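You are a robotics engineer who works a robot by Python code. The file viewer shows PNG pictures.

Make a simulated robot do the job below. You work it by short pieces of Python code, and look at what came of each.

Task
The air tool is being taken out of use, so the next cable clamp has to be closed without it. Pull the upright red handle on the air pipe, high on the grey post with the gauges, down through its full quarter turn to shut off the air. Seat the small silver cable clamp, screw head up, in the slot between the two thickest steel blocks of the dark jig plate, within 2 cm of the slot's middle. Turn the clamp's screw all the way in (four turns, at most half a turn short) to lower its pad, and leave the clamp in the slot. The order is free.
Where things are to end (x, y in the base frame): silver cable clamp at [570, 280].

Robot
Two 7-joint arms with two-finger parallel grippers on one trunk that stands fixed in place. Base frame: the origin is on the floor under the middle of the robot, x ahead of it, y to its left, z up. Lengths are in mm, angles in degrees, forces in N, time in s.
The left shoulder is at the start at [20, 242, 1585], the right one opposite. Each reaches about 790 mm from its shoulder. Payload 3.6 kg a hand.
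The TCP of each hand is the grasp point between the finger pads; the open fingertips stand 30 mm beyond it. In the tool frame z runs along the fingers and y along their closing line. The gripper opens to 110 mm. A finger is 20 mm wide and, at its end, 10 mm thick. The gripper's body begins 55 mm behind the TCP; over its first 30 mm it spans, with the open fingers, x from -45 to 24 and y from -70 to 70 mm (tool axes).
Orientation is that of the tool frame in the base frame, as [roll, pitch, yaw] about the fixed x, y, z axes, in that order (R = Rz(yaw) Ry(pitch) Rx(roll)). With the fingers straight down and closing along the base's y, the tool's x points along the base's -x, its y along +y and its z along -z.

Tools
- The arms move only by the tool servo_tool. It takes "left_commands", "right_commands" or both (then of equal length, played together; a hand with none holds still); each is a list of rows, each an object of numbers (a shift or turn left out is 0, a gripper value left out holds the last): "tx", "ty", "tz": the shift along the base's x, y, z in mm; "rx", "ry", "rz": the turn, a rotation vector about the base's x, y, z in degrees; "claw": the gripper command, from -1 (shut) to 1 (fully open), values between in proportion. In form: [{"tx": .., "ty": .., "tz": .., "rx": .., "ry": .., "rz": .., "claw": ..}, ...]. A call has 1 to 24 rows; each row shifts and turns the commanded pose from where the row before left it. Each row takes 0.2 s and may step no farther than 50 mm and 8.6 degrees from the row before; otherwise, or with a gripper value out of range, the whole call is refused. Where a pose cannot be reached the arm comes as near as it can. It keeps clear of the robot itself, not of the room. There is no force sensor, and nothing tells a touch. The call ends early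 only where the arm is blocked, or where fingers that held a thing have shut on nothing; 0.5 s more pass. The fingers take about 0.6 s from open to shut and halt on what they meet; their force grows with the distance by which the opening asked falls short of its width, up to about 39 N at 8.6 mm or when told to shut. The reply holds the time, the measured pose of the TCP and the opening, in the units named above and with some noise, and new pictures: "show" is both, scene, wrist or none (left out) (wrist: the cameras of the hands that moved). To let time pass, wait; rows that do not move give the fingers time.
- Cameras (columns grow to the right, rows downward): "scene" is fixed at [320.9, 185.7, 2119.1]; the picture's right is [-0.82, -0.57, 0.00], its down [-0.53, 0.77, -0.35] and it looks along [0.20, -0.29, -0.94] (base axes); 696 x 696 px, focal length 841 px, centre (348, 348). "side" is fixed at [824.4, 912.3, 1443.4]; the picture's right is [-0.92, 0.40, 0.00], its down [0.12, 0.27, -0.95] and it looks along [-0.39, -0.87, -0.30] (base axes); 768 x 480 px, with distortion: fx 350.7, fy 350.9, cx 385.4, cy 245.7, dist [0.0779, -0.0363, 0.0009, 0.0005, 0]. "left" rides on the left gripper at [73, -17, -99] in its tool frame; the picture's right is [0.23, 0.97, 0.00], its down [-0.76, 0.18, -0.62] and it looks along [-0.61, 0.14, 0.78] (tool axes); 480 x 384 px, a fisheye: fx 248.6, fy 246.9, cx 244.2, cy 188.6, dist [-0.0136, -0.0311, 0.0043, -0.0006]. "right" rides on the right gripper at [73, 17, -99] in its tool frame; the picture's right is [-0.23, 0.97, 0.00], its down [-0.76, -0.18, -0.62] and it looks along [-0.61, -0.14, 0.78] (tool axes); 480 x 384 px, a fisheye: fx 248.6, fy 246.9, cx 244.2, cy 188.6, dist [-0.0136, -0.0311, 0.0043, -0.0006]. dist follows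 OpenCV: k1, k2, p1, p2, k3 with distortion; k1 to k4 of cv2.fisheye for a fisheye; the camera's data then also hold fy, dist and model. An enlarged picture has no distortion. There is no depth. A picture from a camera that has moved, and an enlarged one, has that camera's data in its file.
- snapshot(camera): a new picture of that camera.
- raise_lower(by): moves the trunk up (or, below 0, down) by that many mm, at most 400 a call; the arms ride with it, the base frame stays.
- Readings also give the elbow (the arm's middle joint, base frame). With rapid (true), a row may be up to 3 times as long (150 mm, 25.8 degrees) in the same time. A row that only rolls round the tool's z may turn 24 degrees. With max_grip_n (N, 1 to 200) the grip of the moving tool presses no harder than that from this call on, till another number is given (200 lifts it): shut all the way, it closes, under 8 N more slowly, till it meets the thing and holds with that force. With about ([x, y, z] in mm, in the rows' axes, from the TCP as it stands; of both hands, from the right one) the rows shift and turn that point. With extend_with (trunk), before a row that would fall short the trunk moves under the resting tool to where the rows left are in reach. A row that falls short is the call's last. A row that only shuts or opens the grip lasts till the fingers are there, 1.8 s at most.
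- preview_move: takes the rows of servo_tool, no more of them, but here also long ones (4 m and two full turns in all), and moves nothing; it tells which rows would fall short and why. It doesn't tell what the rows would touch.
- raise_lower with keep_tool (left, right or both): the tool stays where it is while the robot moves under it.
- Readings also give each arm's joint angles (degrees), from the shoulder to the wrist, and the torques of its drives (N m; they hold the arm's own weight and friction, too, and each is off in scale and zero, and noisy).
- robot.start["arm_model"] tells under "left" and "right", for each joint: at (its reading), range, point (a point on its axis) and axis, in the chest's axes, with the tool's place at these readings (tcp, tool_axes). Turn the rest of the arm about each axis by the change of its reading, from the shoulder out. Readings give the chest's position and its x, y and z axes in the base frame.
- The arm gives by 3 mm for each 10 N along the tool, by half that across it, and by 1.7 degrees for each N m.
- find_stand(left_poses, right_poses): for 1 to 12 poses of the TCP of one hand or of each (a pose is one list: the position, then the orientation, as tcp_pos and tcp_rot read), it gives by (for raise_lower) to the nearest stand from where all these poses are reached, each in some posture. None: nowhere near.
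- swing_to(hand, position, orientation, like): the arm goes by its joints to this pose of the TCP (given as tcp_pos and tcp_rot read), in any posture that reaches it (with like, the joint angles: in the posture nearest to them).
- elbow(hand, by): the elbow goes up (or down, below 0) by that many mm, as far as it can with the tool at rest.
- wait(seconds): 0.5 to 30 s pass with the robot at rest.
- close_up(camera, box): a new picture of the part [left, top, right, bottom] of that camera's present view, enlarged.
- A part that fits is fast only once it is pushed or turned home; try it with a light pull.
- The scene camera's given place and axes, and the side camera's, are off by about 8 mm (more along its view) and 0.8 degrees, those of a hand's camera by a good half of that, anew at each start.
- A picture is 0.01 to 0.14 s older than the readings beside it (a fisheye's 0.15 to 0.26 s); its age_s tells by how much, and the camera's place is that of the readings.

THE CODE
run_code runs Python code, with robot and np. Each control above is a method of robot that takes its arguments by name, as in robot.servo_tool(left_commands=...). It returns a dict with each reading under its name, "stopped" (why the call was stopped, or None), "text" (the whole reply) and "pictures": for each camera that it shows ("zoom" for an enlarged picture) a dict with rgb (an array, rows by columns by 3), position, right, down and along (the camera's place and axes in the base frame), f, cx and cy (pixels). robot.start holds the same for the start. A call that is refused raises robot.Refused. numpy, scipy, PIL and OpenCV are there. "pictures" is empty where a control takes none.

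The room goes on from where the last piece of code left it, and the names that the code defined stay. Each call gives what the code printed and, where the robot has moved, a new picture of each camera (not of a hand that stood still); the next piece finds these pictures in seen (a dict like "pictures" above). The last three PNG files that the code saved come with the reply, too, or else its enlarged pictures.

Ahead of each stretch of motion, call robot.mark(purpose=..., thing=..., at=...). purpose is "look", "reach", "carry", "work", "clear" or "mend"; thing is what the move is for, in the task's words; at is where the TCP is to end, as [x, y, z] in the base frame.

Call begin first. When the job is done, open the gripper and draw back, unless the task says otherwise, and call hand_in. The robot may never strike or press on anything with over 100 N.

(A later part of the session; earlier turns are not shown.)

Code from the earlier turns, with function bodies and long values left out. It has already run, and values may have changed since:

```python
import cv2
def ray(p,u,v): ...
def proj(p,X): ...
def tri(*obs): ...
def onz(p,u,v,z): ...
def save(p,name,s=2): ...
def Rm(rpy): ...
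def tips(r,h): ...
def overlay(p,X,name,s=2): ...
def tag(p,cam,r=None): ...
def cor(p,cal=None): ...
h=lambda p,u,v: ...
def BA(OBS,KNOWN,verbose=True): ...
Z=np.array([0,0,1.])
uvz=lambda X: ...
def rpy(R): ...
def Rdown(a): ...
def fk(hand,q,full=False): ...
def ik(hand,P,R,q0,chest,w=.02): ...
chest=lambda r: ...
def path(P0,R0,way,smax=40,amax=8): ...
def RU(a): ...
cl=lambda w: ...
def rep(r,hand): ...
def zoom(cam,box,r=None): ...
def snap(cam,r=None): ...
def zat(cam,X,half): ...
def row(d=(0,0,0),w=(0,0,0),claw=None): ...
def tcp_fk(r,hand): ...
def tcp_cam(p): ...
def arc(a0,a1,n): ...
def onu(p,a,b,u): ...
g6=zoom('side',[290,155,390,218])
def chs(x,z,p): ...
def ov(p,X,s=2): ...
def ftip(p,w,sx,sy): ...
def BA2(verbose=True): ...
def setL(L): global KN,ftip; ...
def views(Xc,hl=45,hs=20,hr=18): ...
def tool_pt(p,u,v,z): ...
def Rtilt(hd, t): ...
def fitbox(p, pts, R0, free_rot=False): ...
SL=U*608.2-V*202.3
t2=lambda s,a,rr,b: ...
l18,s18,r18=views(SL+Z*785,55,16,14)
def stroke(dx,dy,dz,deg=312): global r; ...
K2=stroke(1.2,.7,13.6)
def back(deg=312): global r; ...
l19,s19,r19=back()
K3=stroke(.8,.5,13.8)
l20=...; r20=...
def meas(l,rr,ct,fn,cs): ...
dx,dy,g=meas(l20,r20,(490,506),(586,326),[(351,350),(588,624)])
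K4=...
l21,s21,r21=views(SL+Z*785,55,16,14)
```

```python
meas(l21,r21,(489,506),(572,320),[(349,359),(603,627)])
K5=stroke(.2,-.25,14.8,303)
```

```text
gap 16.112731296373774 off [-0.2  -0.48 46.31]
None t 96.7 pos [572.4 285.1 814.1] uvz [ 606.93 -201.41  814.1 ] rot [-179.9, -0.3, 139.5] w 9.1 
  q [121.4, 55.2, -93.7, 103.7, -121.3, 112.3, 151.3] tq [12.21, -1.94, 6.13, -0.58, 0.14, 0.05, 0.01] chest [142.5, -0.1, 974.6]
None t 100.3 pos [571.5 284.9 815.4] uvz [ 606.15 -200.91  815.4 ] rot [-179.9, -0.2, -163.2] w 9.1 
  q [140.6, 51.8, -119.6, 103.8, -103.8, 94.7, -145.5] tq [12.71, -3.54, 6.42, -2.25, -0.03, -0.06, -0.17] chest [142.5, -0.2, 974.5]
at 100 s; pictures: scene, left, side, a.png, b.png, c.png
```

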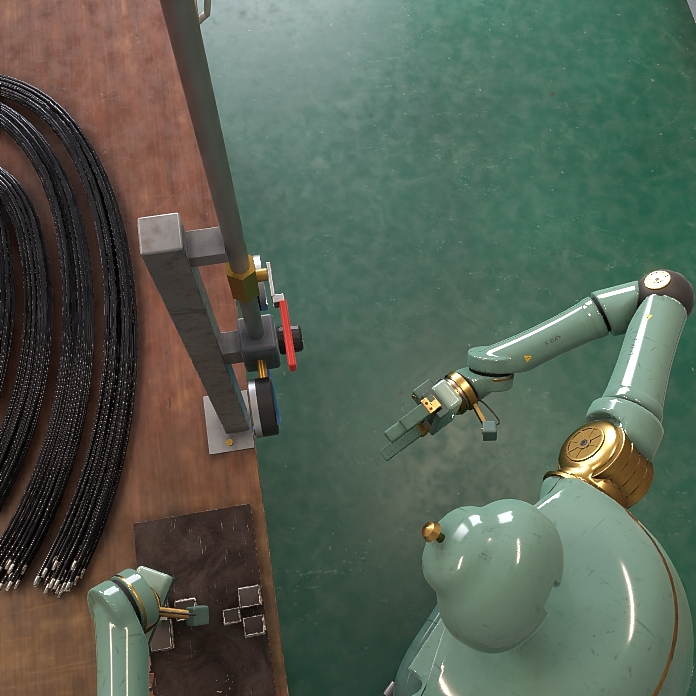

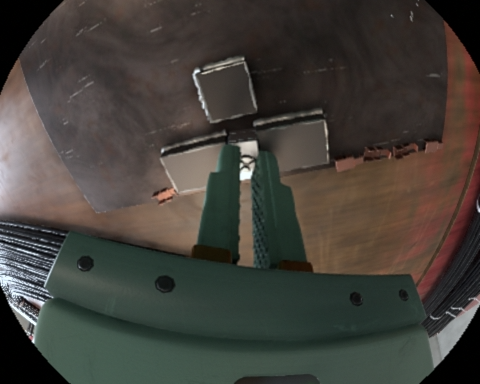

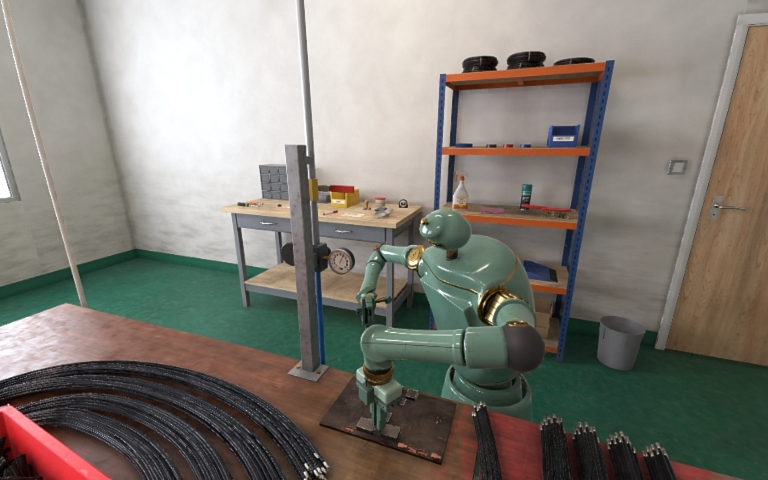

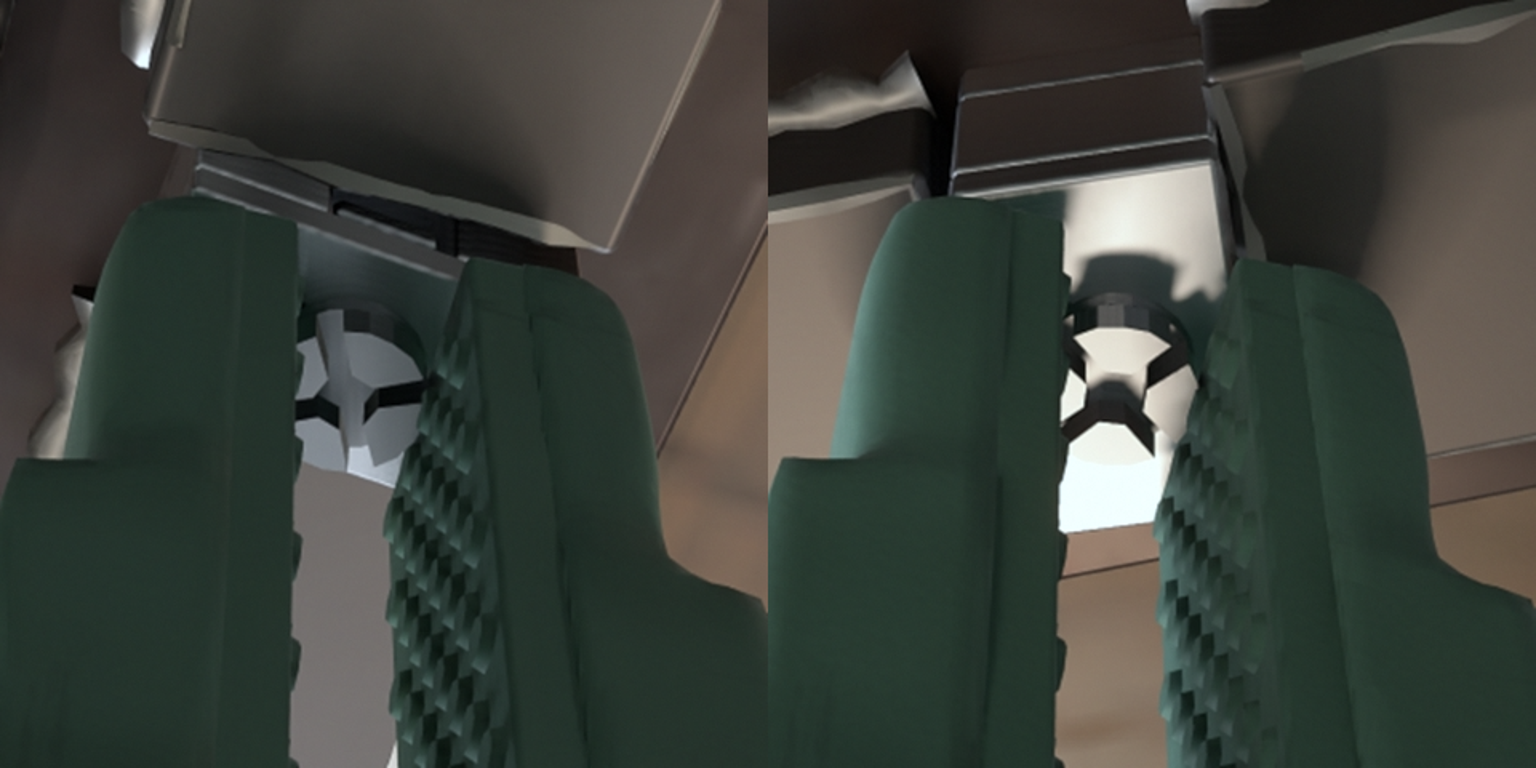

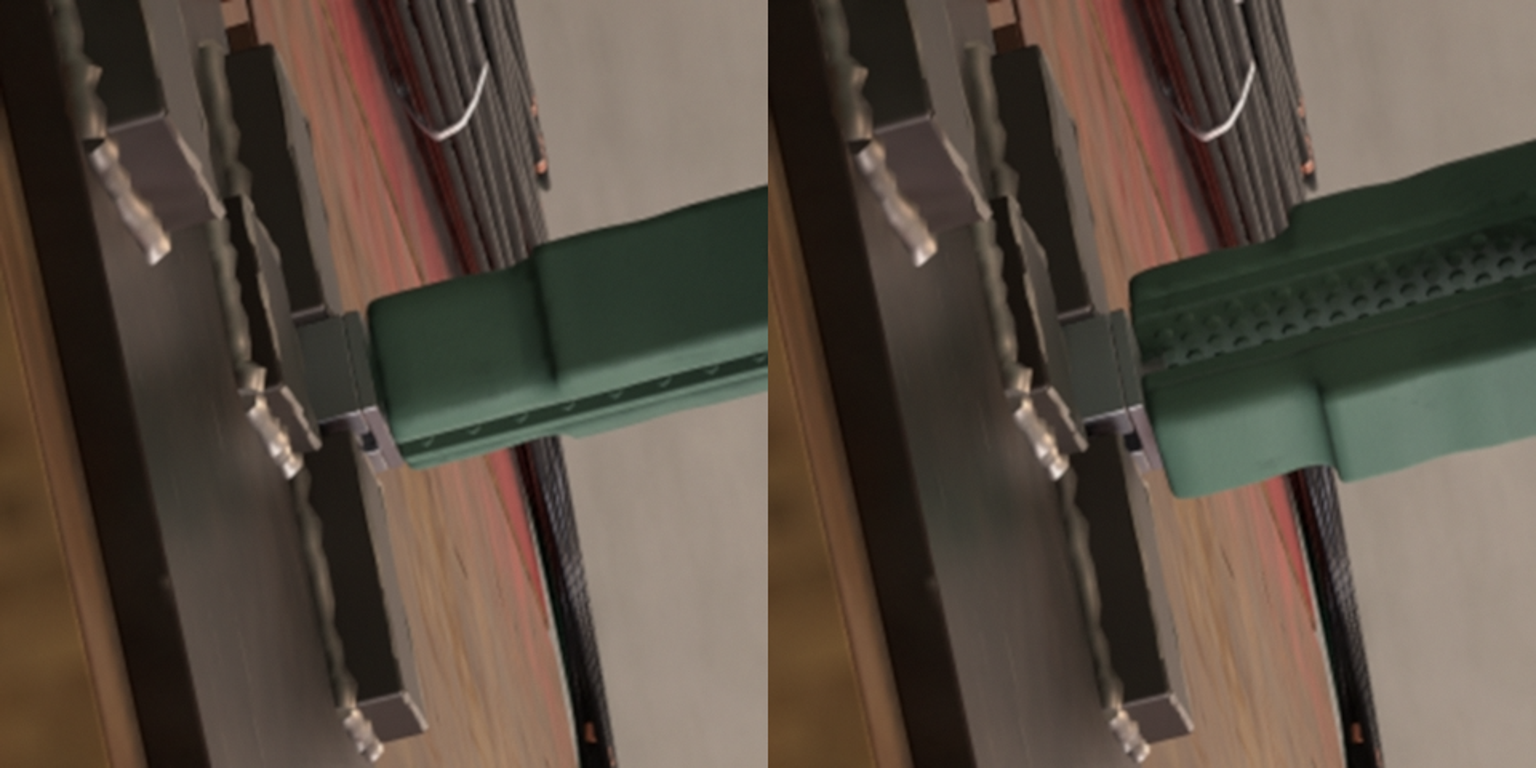

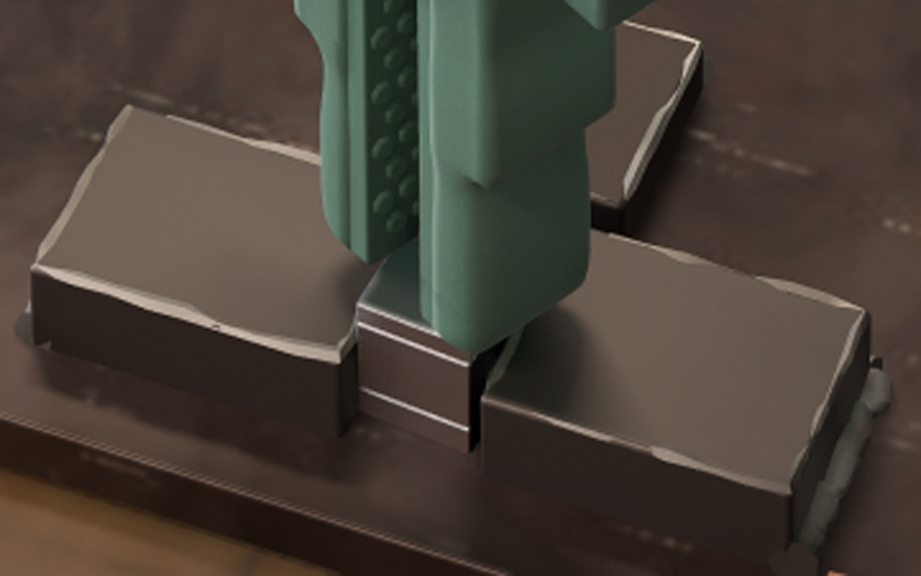

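```python
def rect(p,z,s=20,n=600):
    g=(np.arange(n)-n/2)/s;Y,X=np.meshgrid(g,-g);P=np.stack([X.ravel(),Y.ravel(),np.full(n*n,z)],1)@p['Rt'].T+tcp_cam(p)
    uv=proj(cor(p),P).reshape(n,n,2).astype(np.float32);return cv2.remap(p['rgb'],uv[...,0],uv[...,1],cv2.INTER_CUBIC)
save(np.hstack([rect(K5[0],27),rect(K5[1],27.4)]),'a.png',1.3)
cr=lambda p:cv2.resize(np.rot90(p['rgb'][235:305,205:265]).copy(),None,fx=6,fy=6,interpolation=cv2.INTER_CUBIC)
im=np.vstack([np.hstack([cr(k[2]) for k in(K2,K3,K4,K5)]),np.hstack([cr(k[3]) for k in(K2,K3,K4,K5)])])
save(np.clip(im*1.6,0,255).astype(np.uint8),'b.png',1)
```

```text
at 100 s; pictures: a.png, b.png
```

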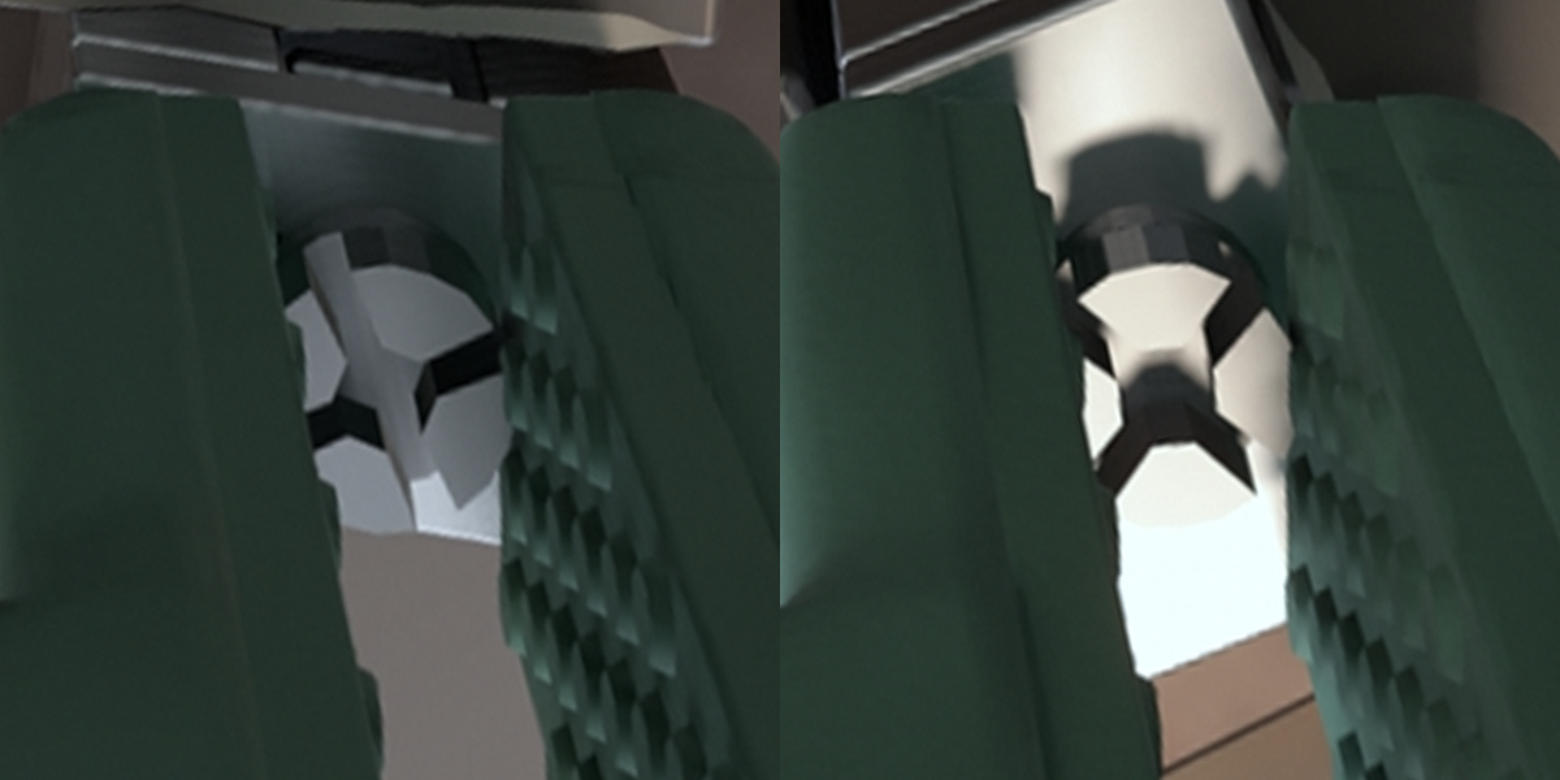

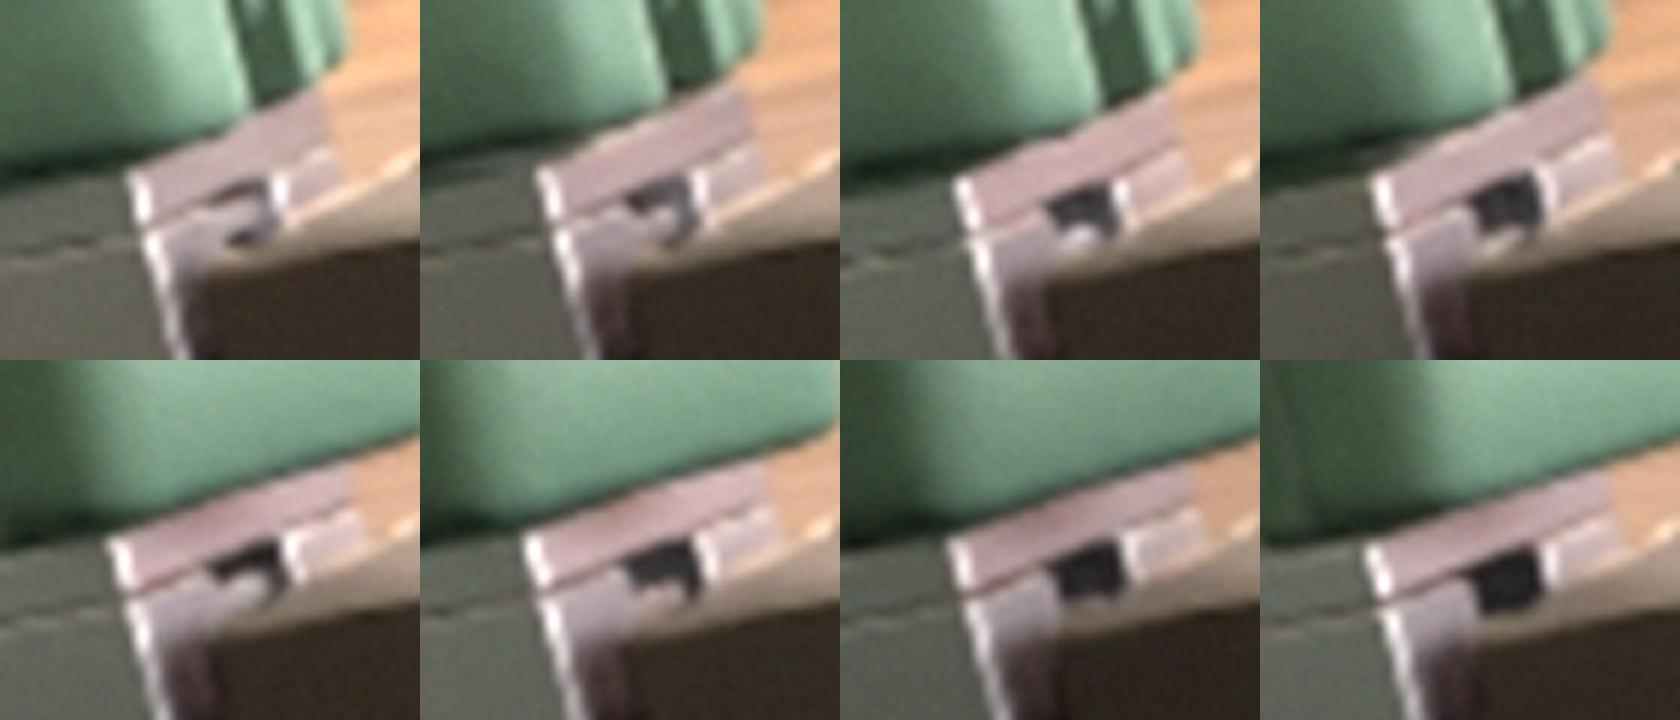

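```python
rows=[row(w=-Z*7)]*4
pv=robot.preview_move(left_commands=rows)['text'];print(pv)
rows=[row(w=-Z*5.5)]*4
r=robot.servo_tool(left_commands=rows,max_grip_n=200);rep(r,'left')
b6=zoom('left',[210,125,290,205]);rb6=zat('right',SL+Z*788,14)
save(np.hstack([rect(K5[1],27.4),rect(b6,27.4)]),'a.png',1.3)
```

```text
every row is in reach
None t 101.5 pos [571.4 284.9 815.4] uvz [ 606.08 -200.84  815.4 ] rot [-179.7, -0.1, 174.7] w 9.1 
  q [141.2, 51.8, -120.4, 103.9, -103.2, 94.1, -167.4] tq [12.55, -2.61, 6.13, -2.02, -0.15, 0.14, -0.21] chest [142.7, -0.4, 974.4]
at 101 s; pictures: scene, left, side, a.png
```

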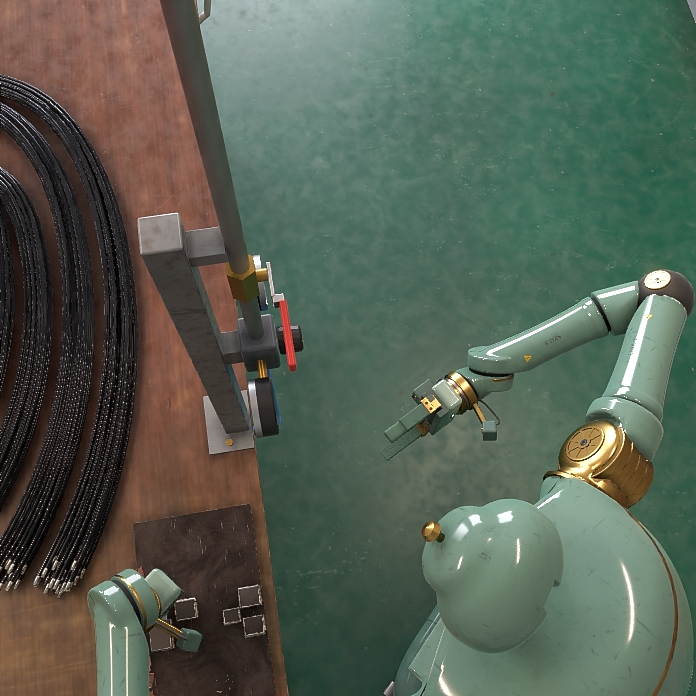

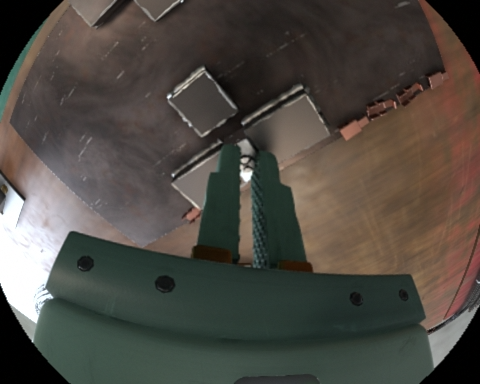

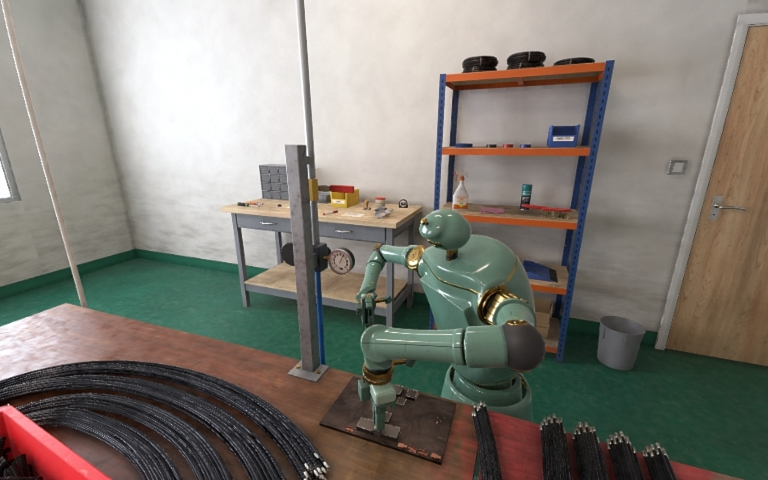

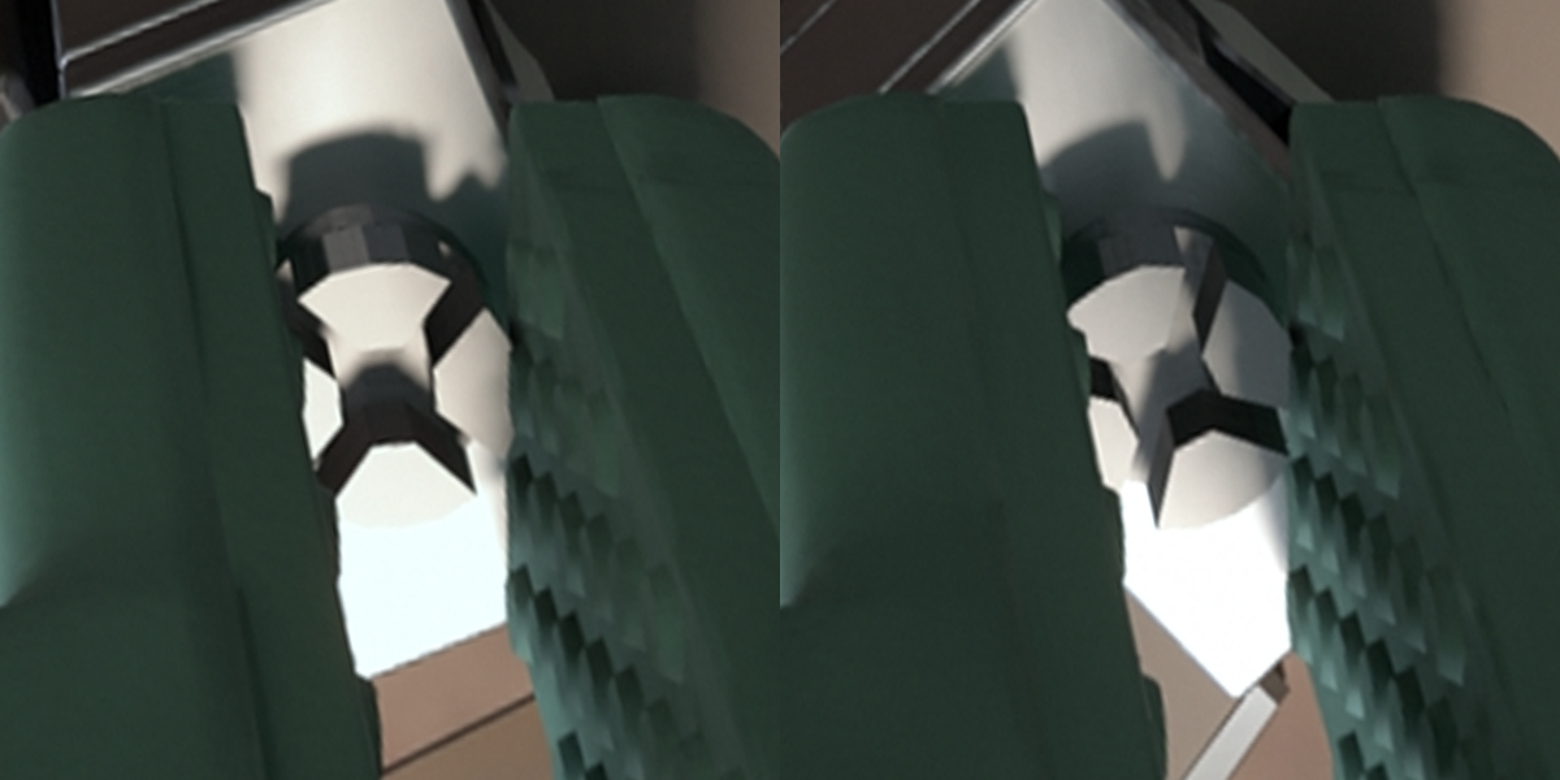

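```python
robot.mark(purpose='clear',thing="clamp's screw",at=[float(SL[0]),float(SL[1]),845])
r=robot.servo_tool(left_commands=[row(claw=cl(26)),row(Z*10),row(Z*20)]);rep(r,'left')
l22,s22,r22=views(SL+Z*785,55,16,14)
def rectR(p,n=480,s=16):
    q=cor(p);c=SL+Z*789;a=c-q['position'];a[2]=0;a/=np.linalg.norm(a);b=np.cross(a,Z)
    g=(np.arange(n)-n/2)/s;Y,X=np.meshgrid(g,-g);P=c+Y.ravel()[:,None]*b+X.ravel()[:,None]*Z*.5
    uv=proj(q,P).reshape(n,n,2).astype(np.float32);return cv2.remap(p['rgb'],uv[...,0],uv[...,1],cv2.INTER_CUBIC)
RR=[rectR(p) for p in(r18,r19,r20,r21,r22)]
save(np.clip(np.hstack([a[:,60:420] for a in RR])*1.4,0,255).astype(np.uint8),'c.png',1)
```

```text
None t 102.7 pos [573.  286.4 846.7] uvz [ 608.27 -200.91  846.7 ] rot [-179.7, -0.1, 174.7] w 25.9 
  q [144.7, 51.4, -119.8, 102.9, -102.1, 98.3, -170.2] tq [12.35, -4.56, 6.4, -2.66, 0.09, 0.01, -0.08] chest [142.6, -0.2, 974.5]
at 103 s; pictures: scene, left, side, a.png, b.png, c.png
```

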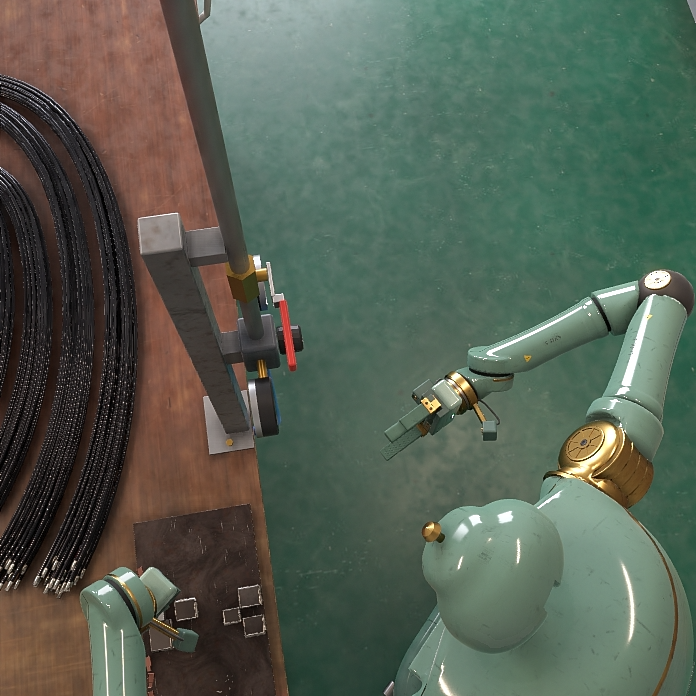

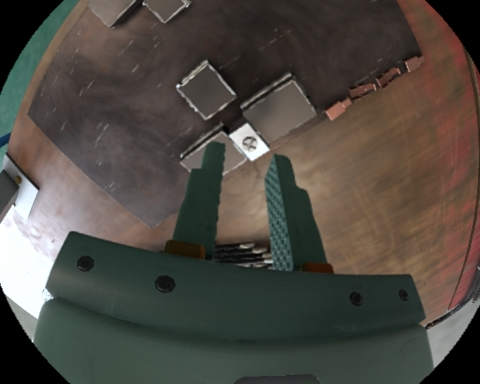

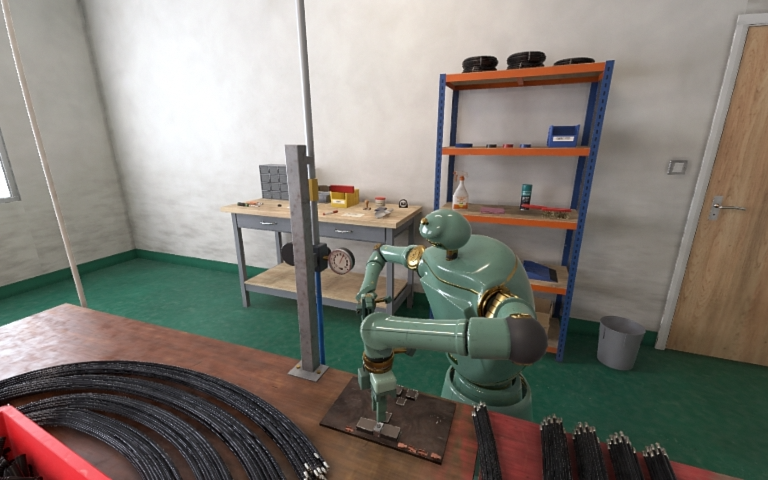

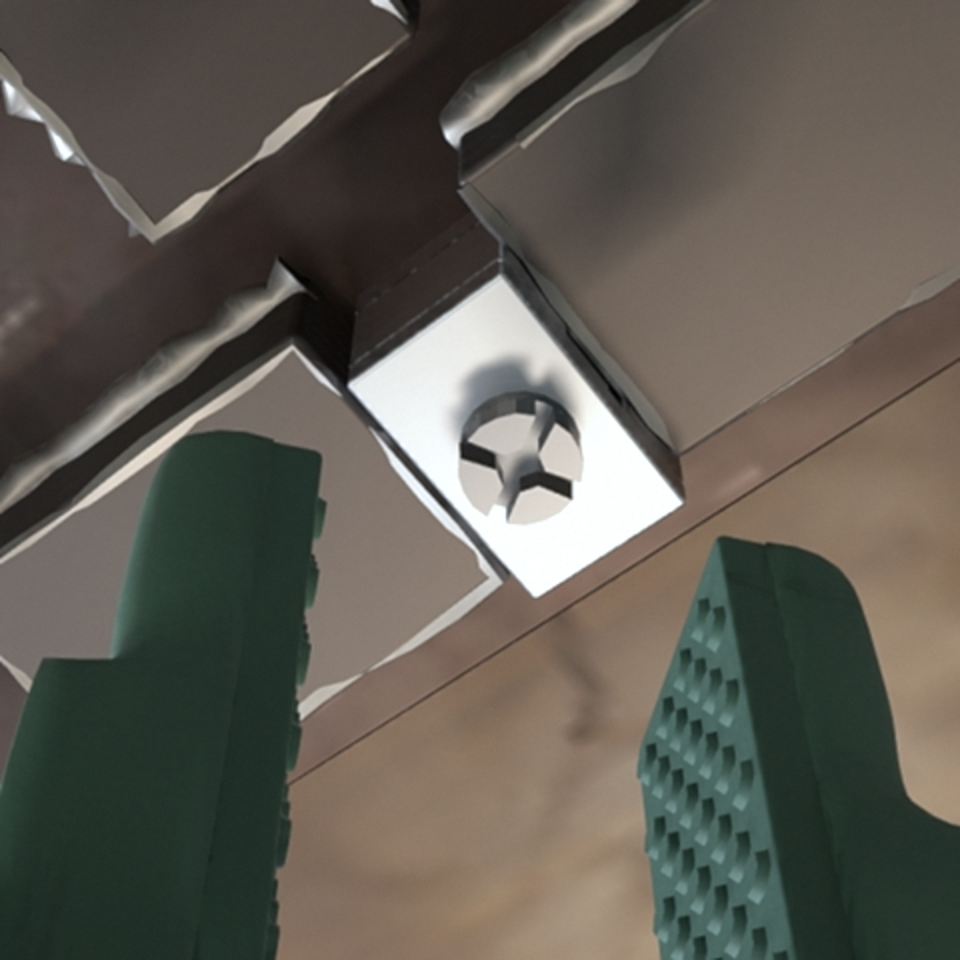

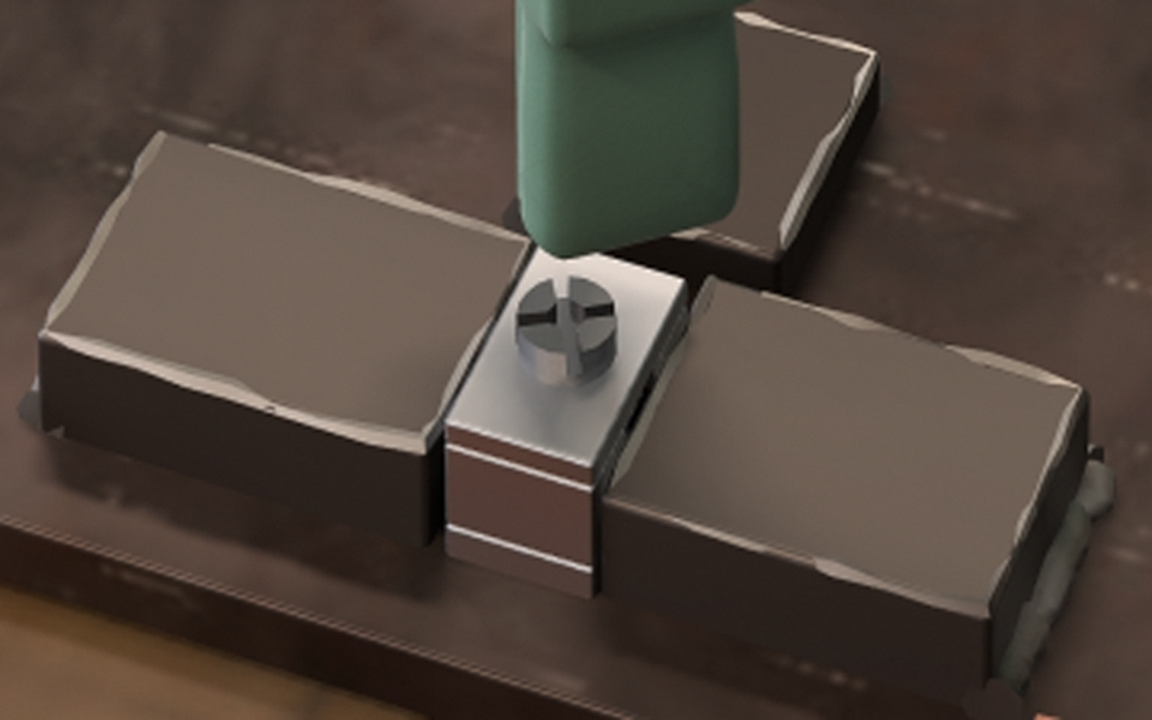

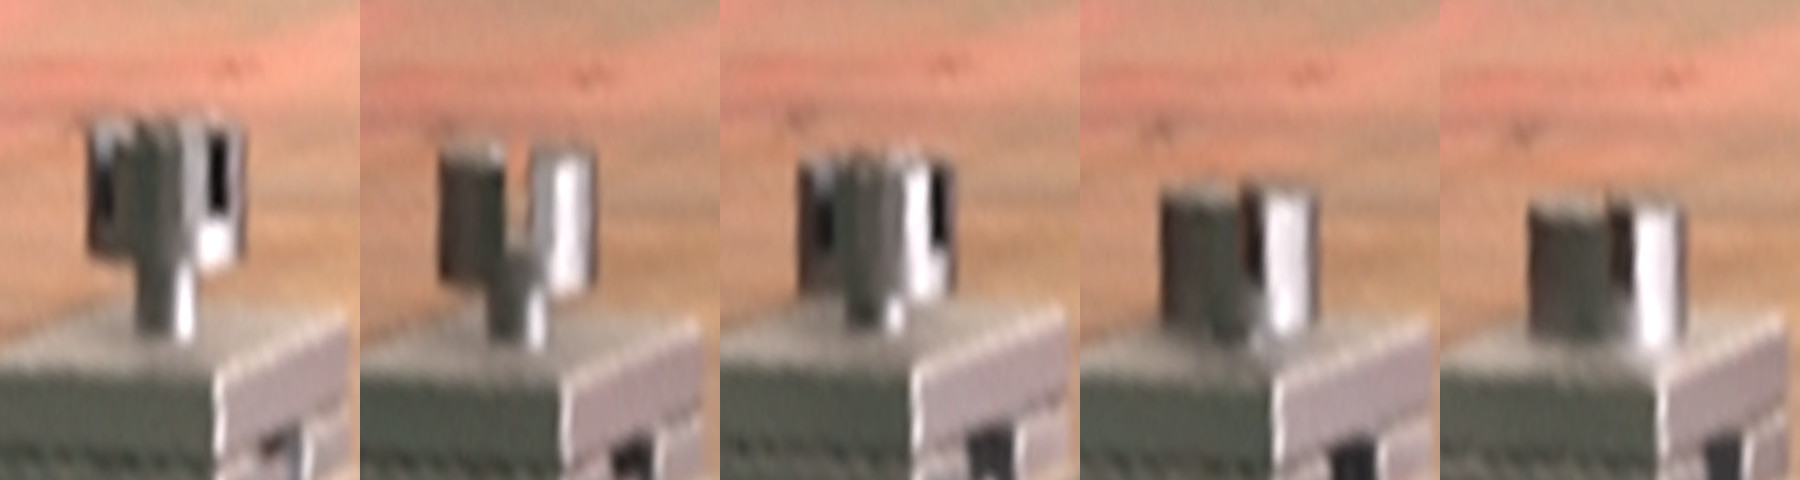

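```python
def sh(a,b,box):
    x0,y0,x1,y1=box;A=cv2.cvtColor(a,cv2.COLOR_RGB2GRAY).astype(np.float32);B=cv2.cvtColor(b,cv2.COLOR_RGB2GRAY).astype(np.float32)
    m=cv2.matchTemplate(B[y0-30:y1+30,x0-40:x1+40],A[y0:y1,x0:x1],cv2.TM_CCOEFF_NORMED);_,v,_,l=cv2.minMaxLoc(m);return l[0]-40,l[1]-30,round(v,3)
print('head',sh(RR[3],RR[4],(125,160,320,300)),'body',sh(RR[3],RR[4],(70,355,220,420)),sh(RR[3],RR[4],(230,355,300,440)))
Cc=np.array([onz(cor(s22),a/1.5,b/1.5,787) for a,b in[(445,423),(592,464),(686,280)]]);print('clamp centre',(Cc[0]+Cc[2])/2,'slot',SL)
x_=[onz(cor(s22),594/1.5,599/1.5,770.7),onz(cor(s22),604/1.5,595/1.5,770.7),onz(cor(s22),603/1.5,497/1.5,782.7)];print(uvz(Cc[1]),[uvz(a) for a in x_])
```

```text
head (9, 14, 0.992) body (6, -4, 0.988) (23, 23, 0.852)
clamp centre [575.   287.53 787.  ] slot [573.93 285.37   0.  ]
[ 622.76 -193.73  787.  ] [array([ 623.03, -193.5 ,  770.7 ]), array([ 622.22, -192.77,  770.7 ]), array([ 622.14, -192.84,  782.7 ])]
at 103 s; pictures: none, as the robot has not moved
```

```python
robot.mark(purpose='clear',thing='silver cable clamp',at=[513,286,957])
r=robot.servo_tool(left_commands=[row((-5,0,25),Z*3,1),row((-15,0,35),Z*4),row((-22,0,32),Z*4),row((-18,0,18),Z*3)]);rep(r,'left')
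f1=zat('side',SL+Z*780,40);f2=zoom('side',[270,140,420,290]);f3=zoom('side',[290,155,390,218])
print(sh(g6['rgb'],f3['rgb'],(420,222,500,292)))
```

```text
None t 104.0 pos [513.8 287.5 955.4] uvz [ 567.06 -158.39  955.4 ] rot [-179.7, -0.1, -171.3] w 109.6 
  q [157.3, 56.5, -112.0, 108.9, -103.7, 120.1, -162.7] tq [11.06, -5.24, 6.08, -3.24, 0.06, 0.09, -0.02] chest [142.9, -0.1, 974.2]
(0, 0, 1.0)
at 104 s; pictures: scene, left, side, 255_zoom.png, 256_zoom.png, 257_zoom.png
```

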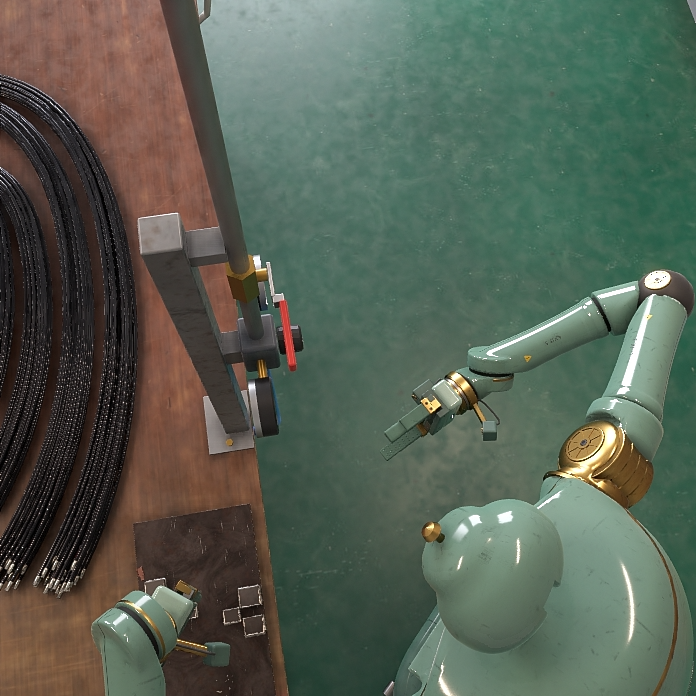

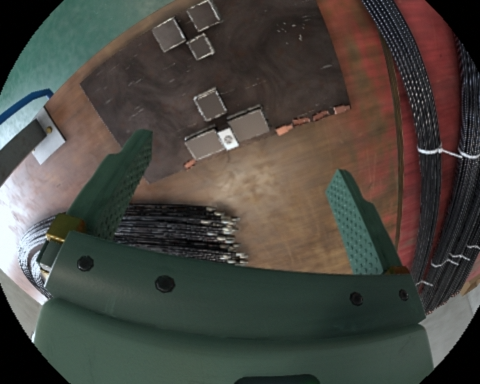

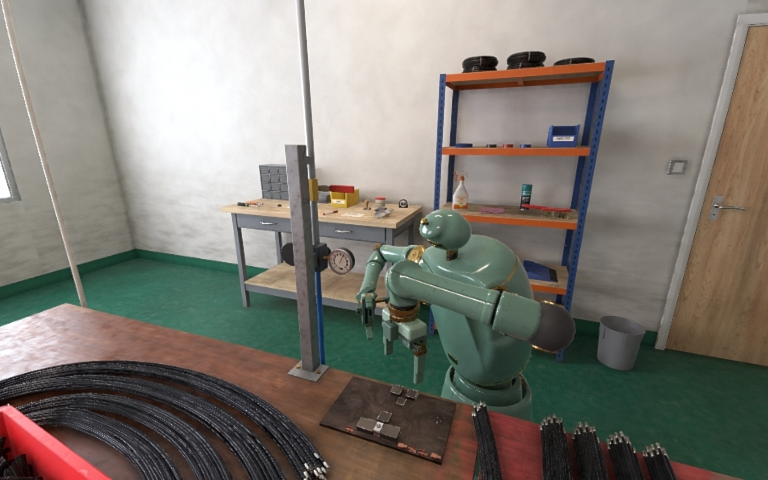

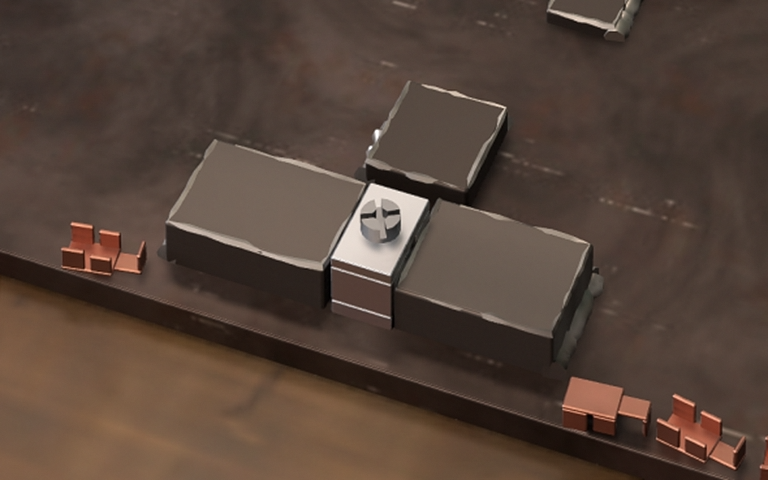

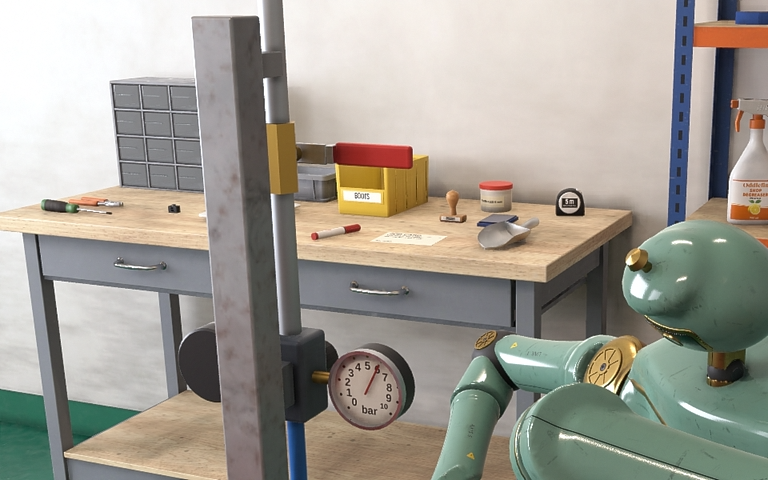

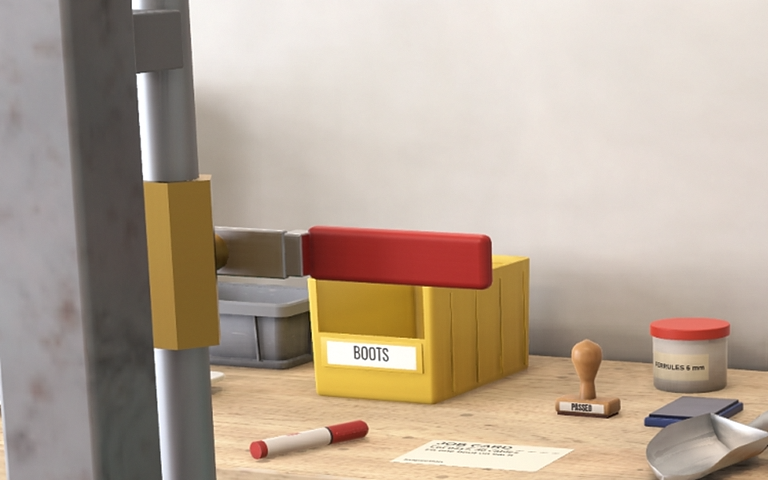

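Request:
hand_in()

```text
Handed in.
```

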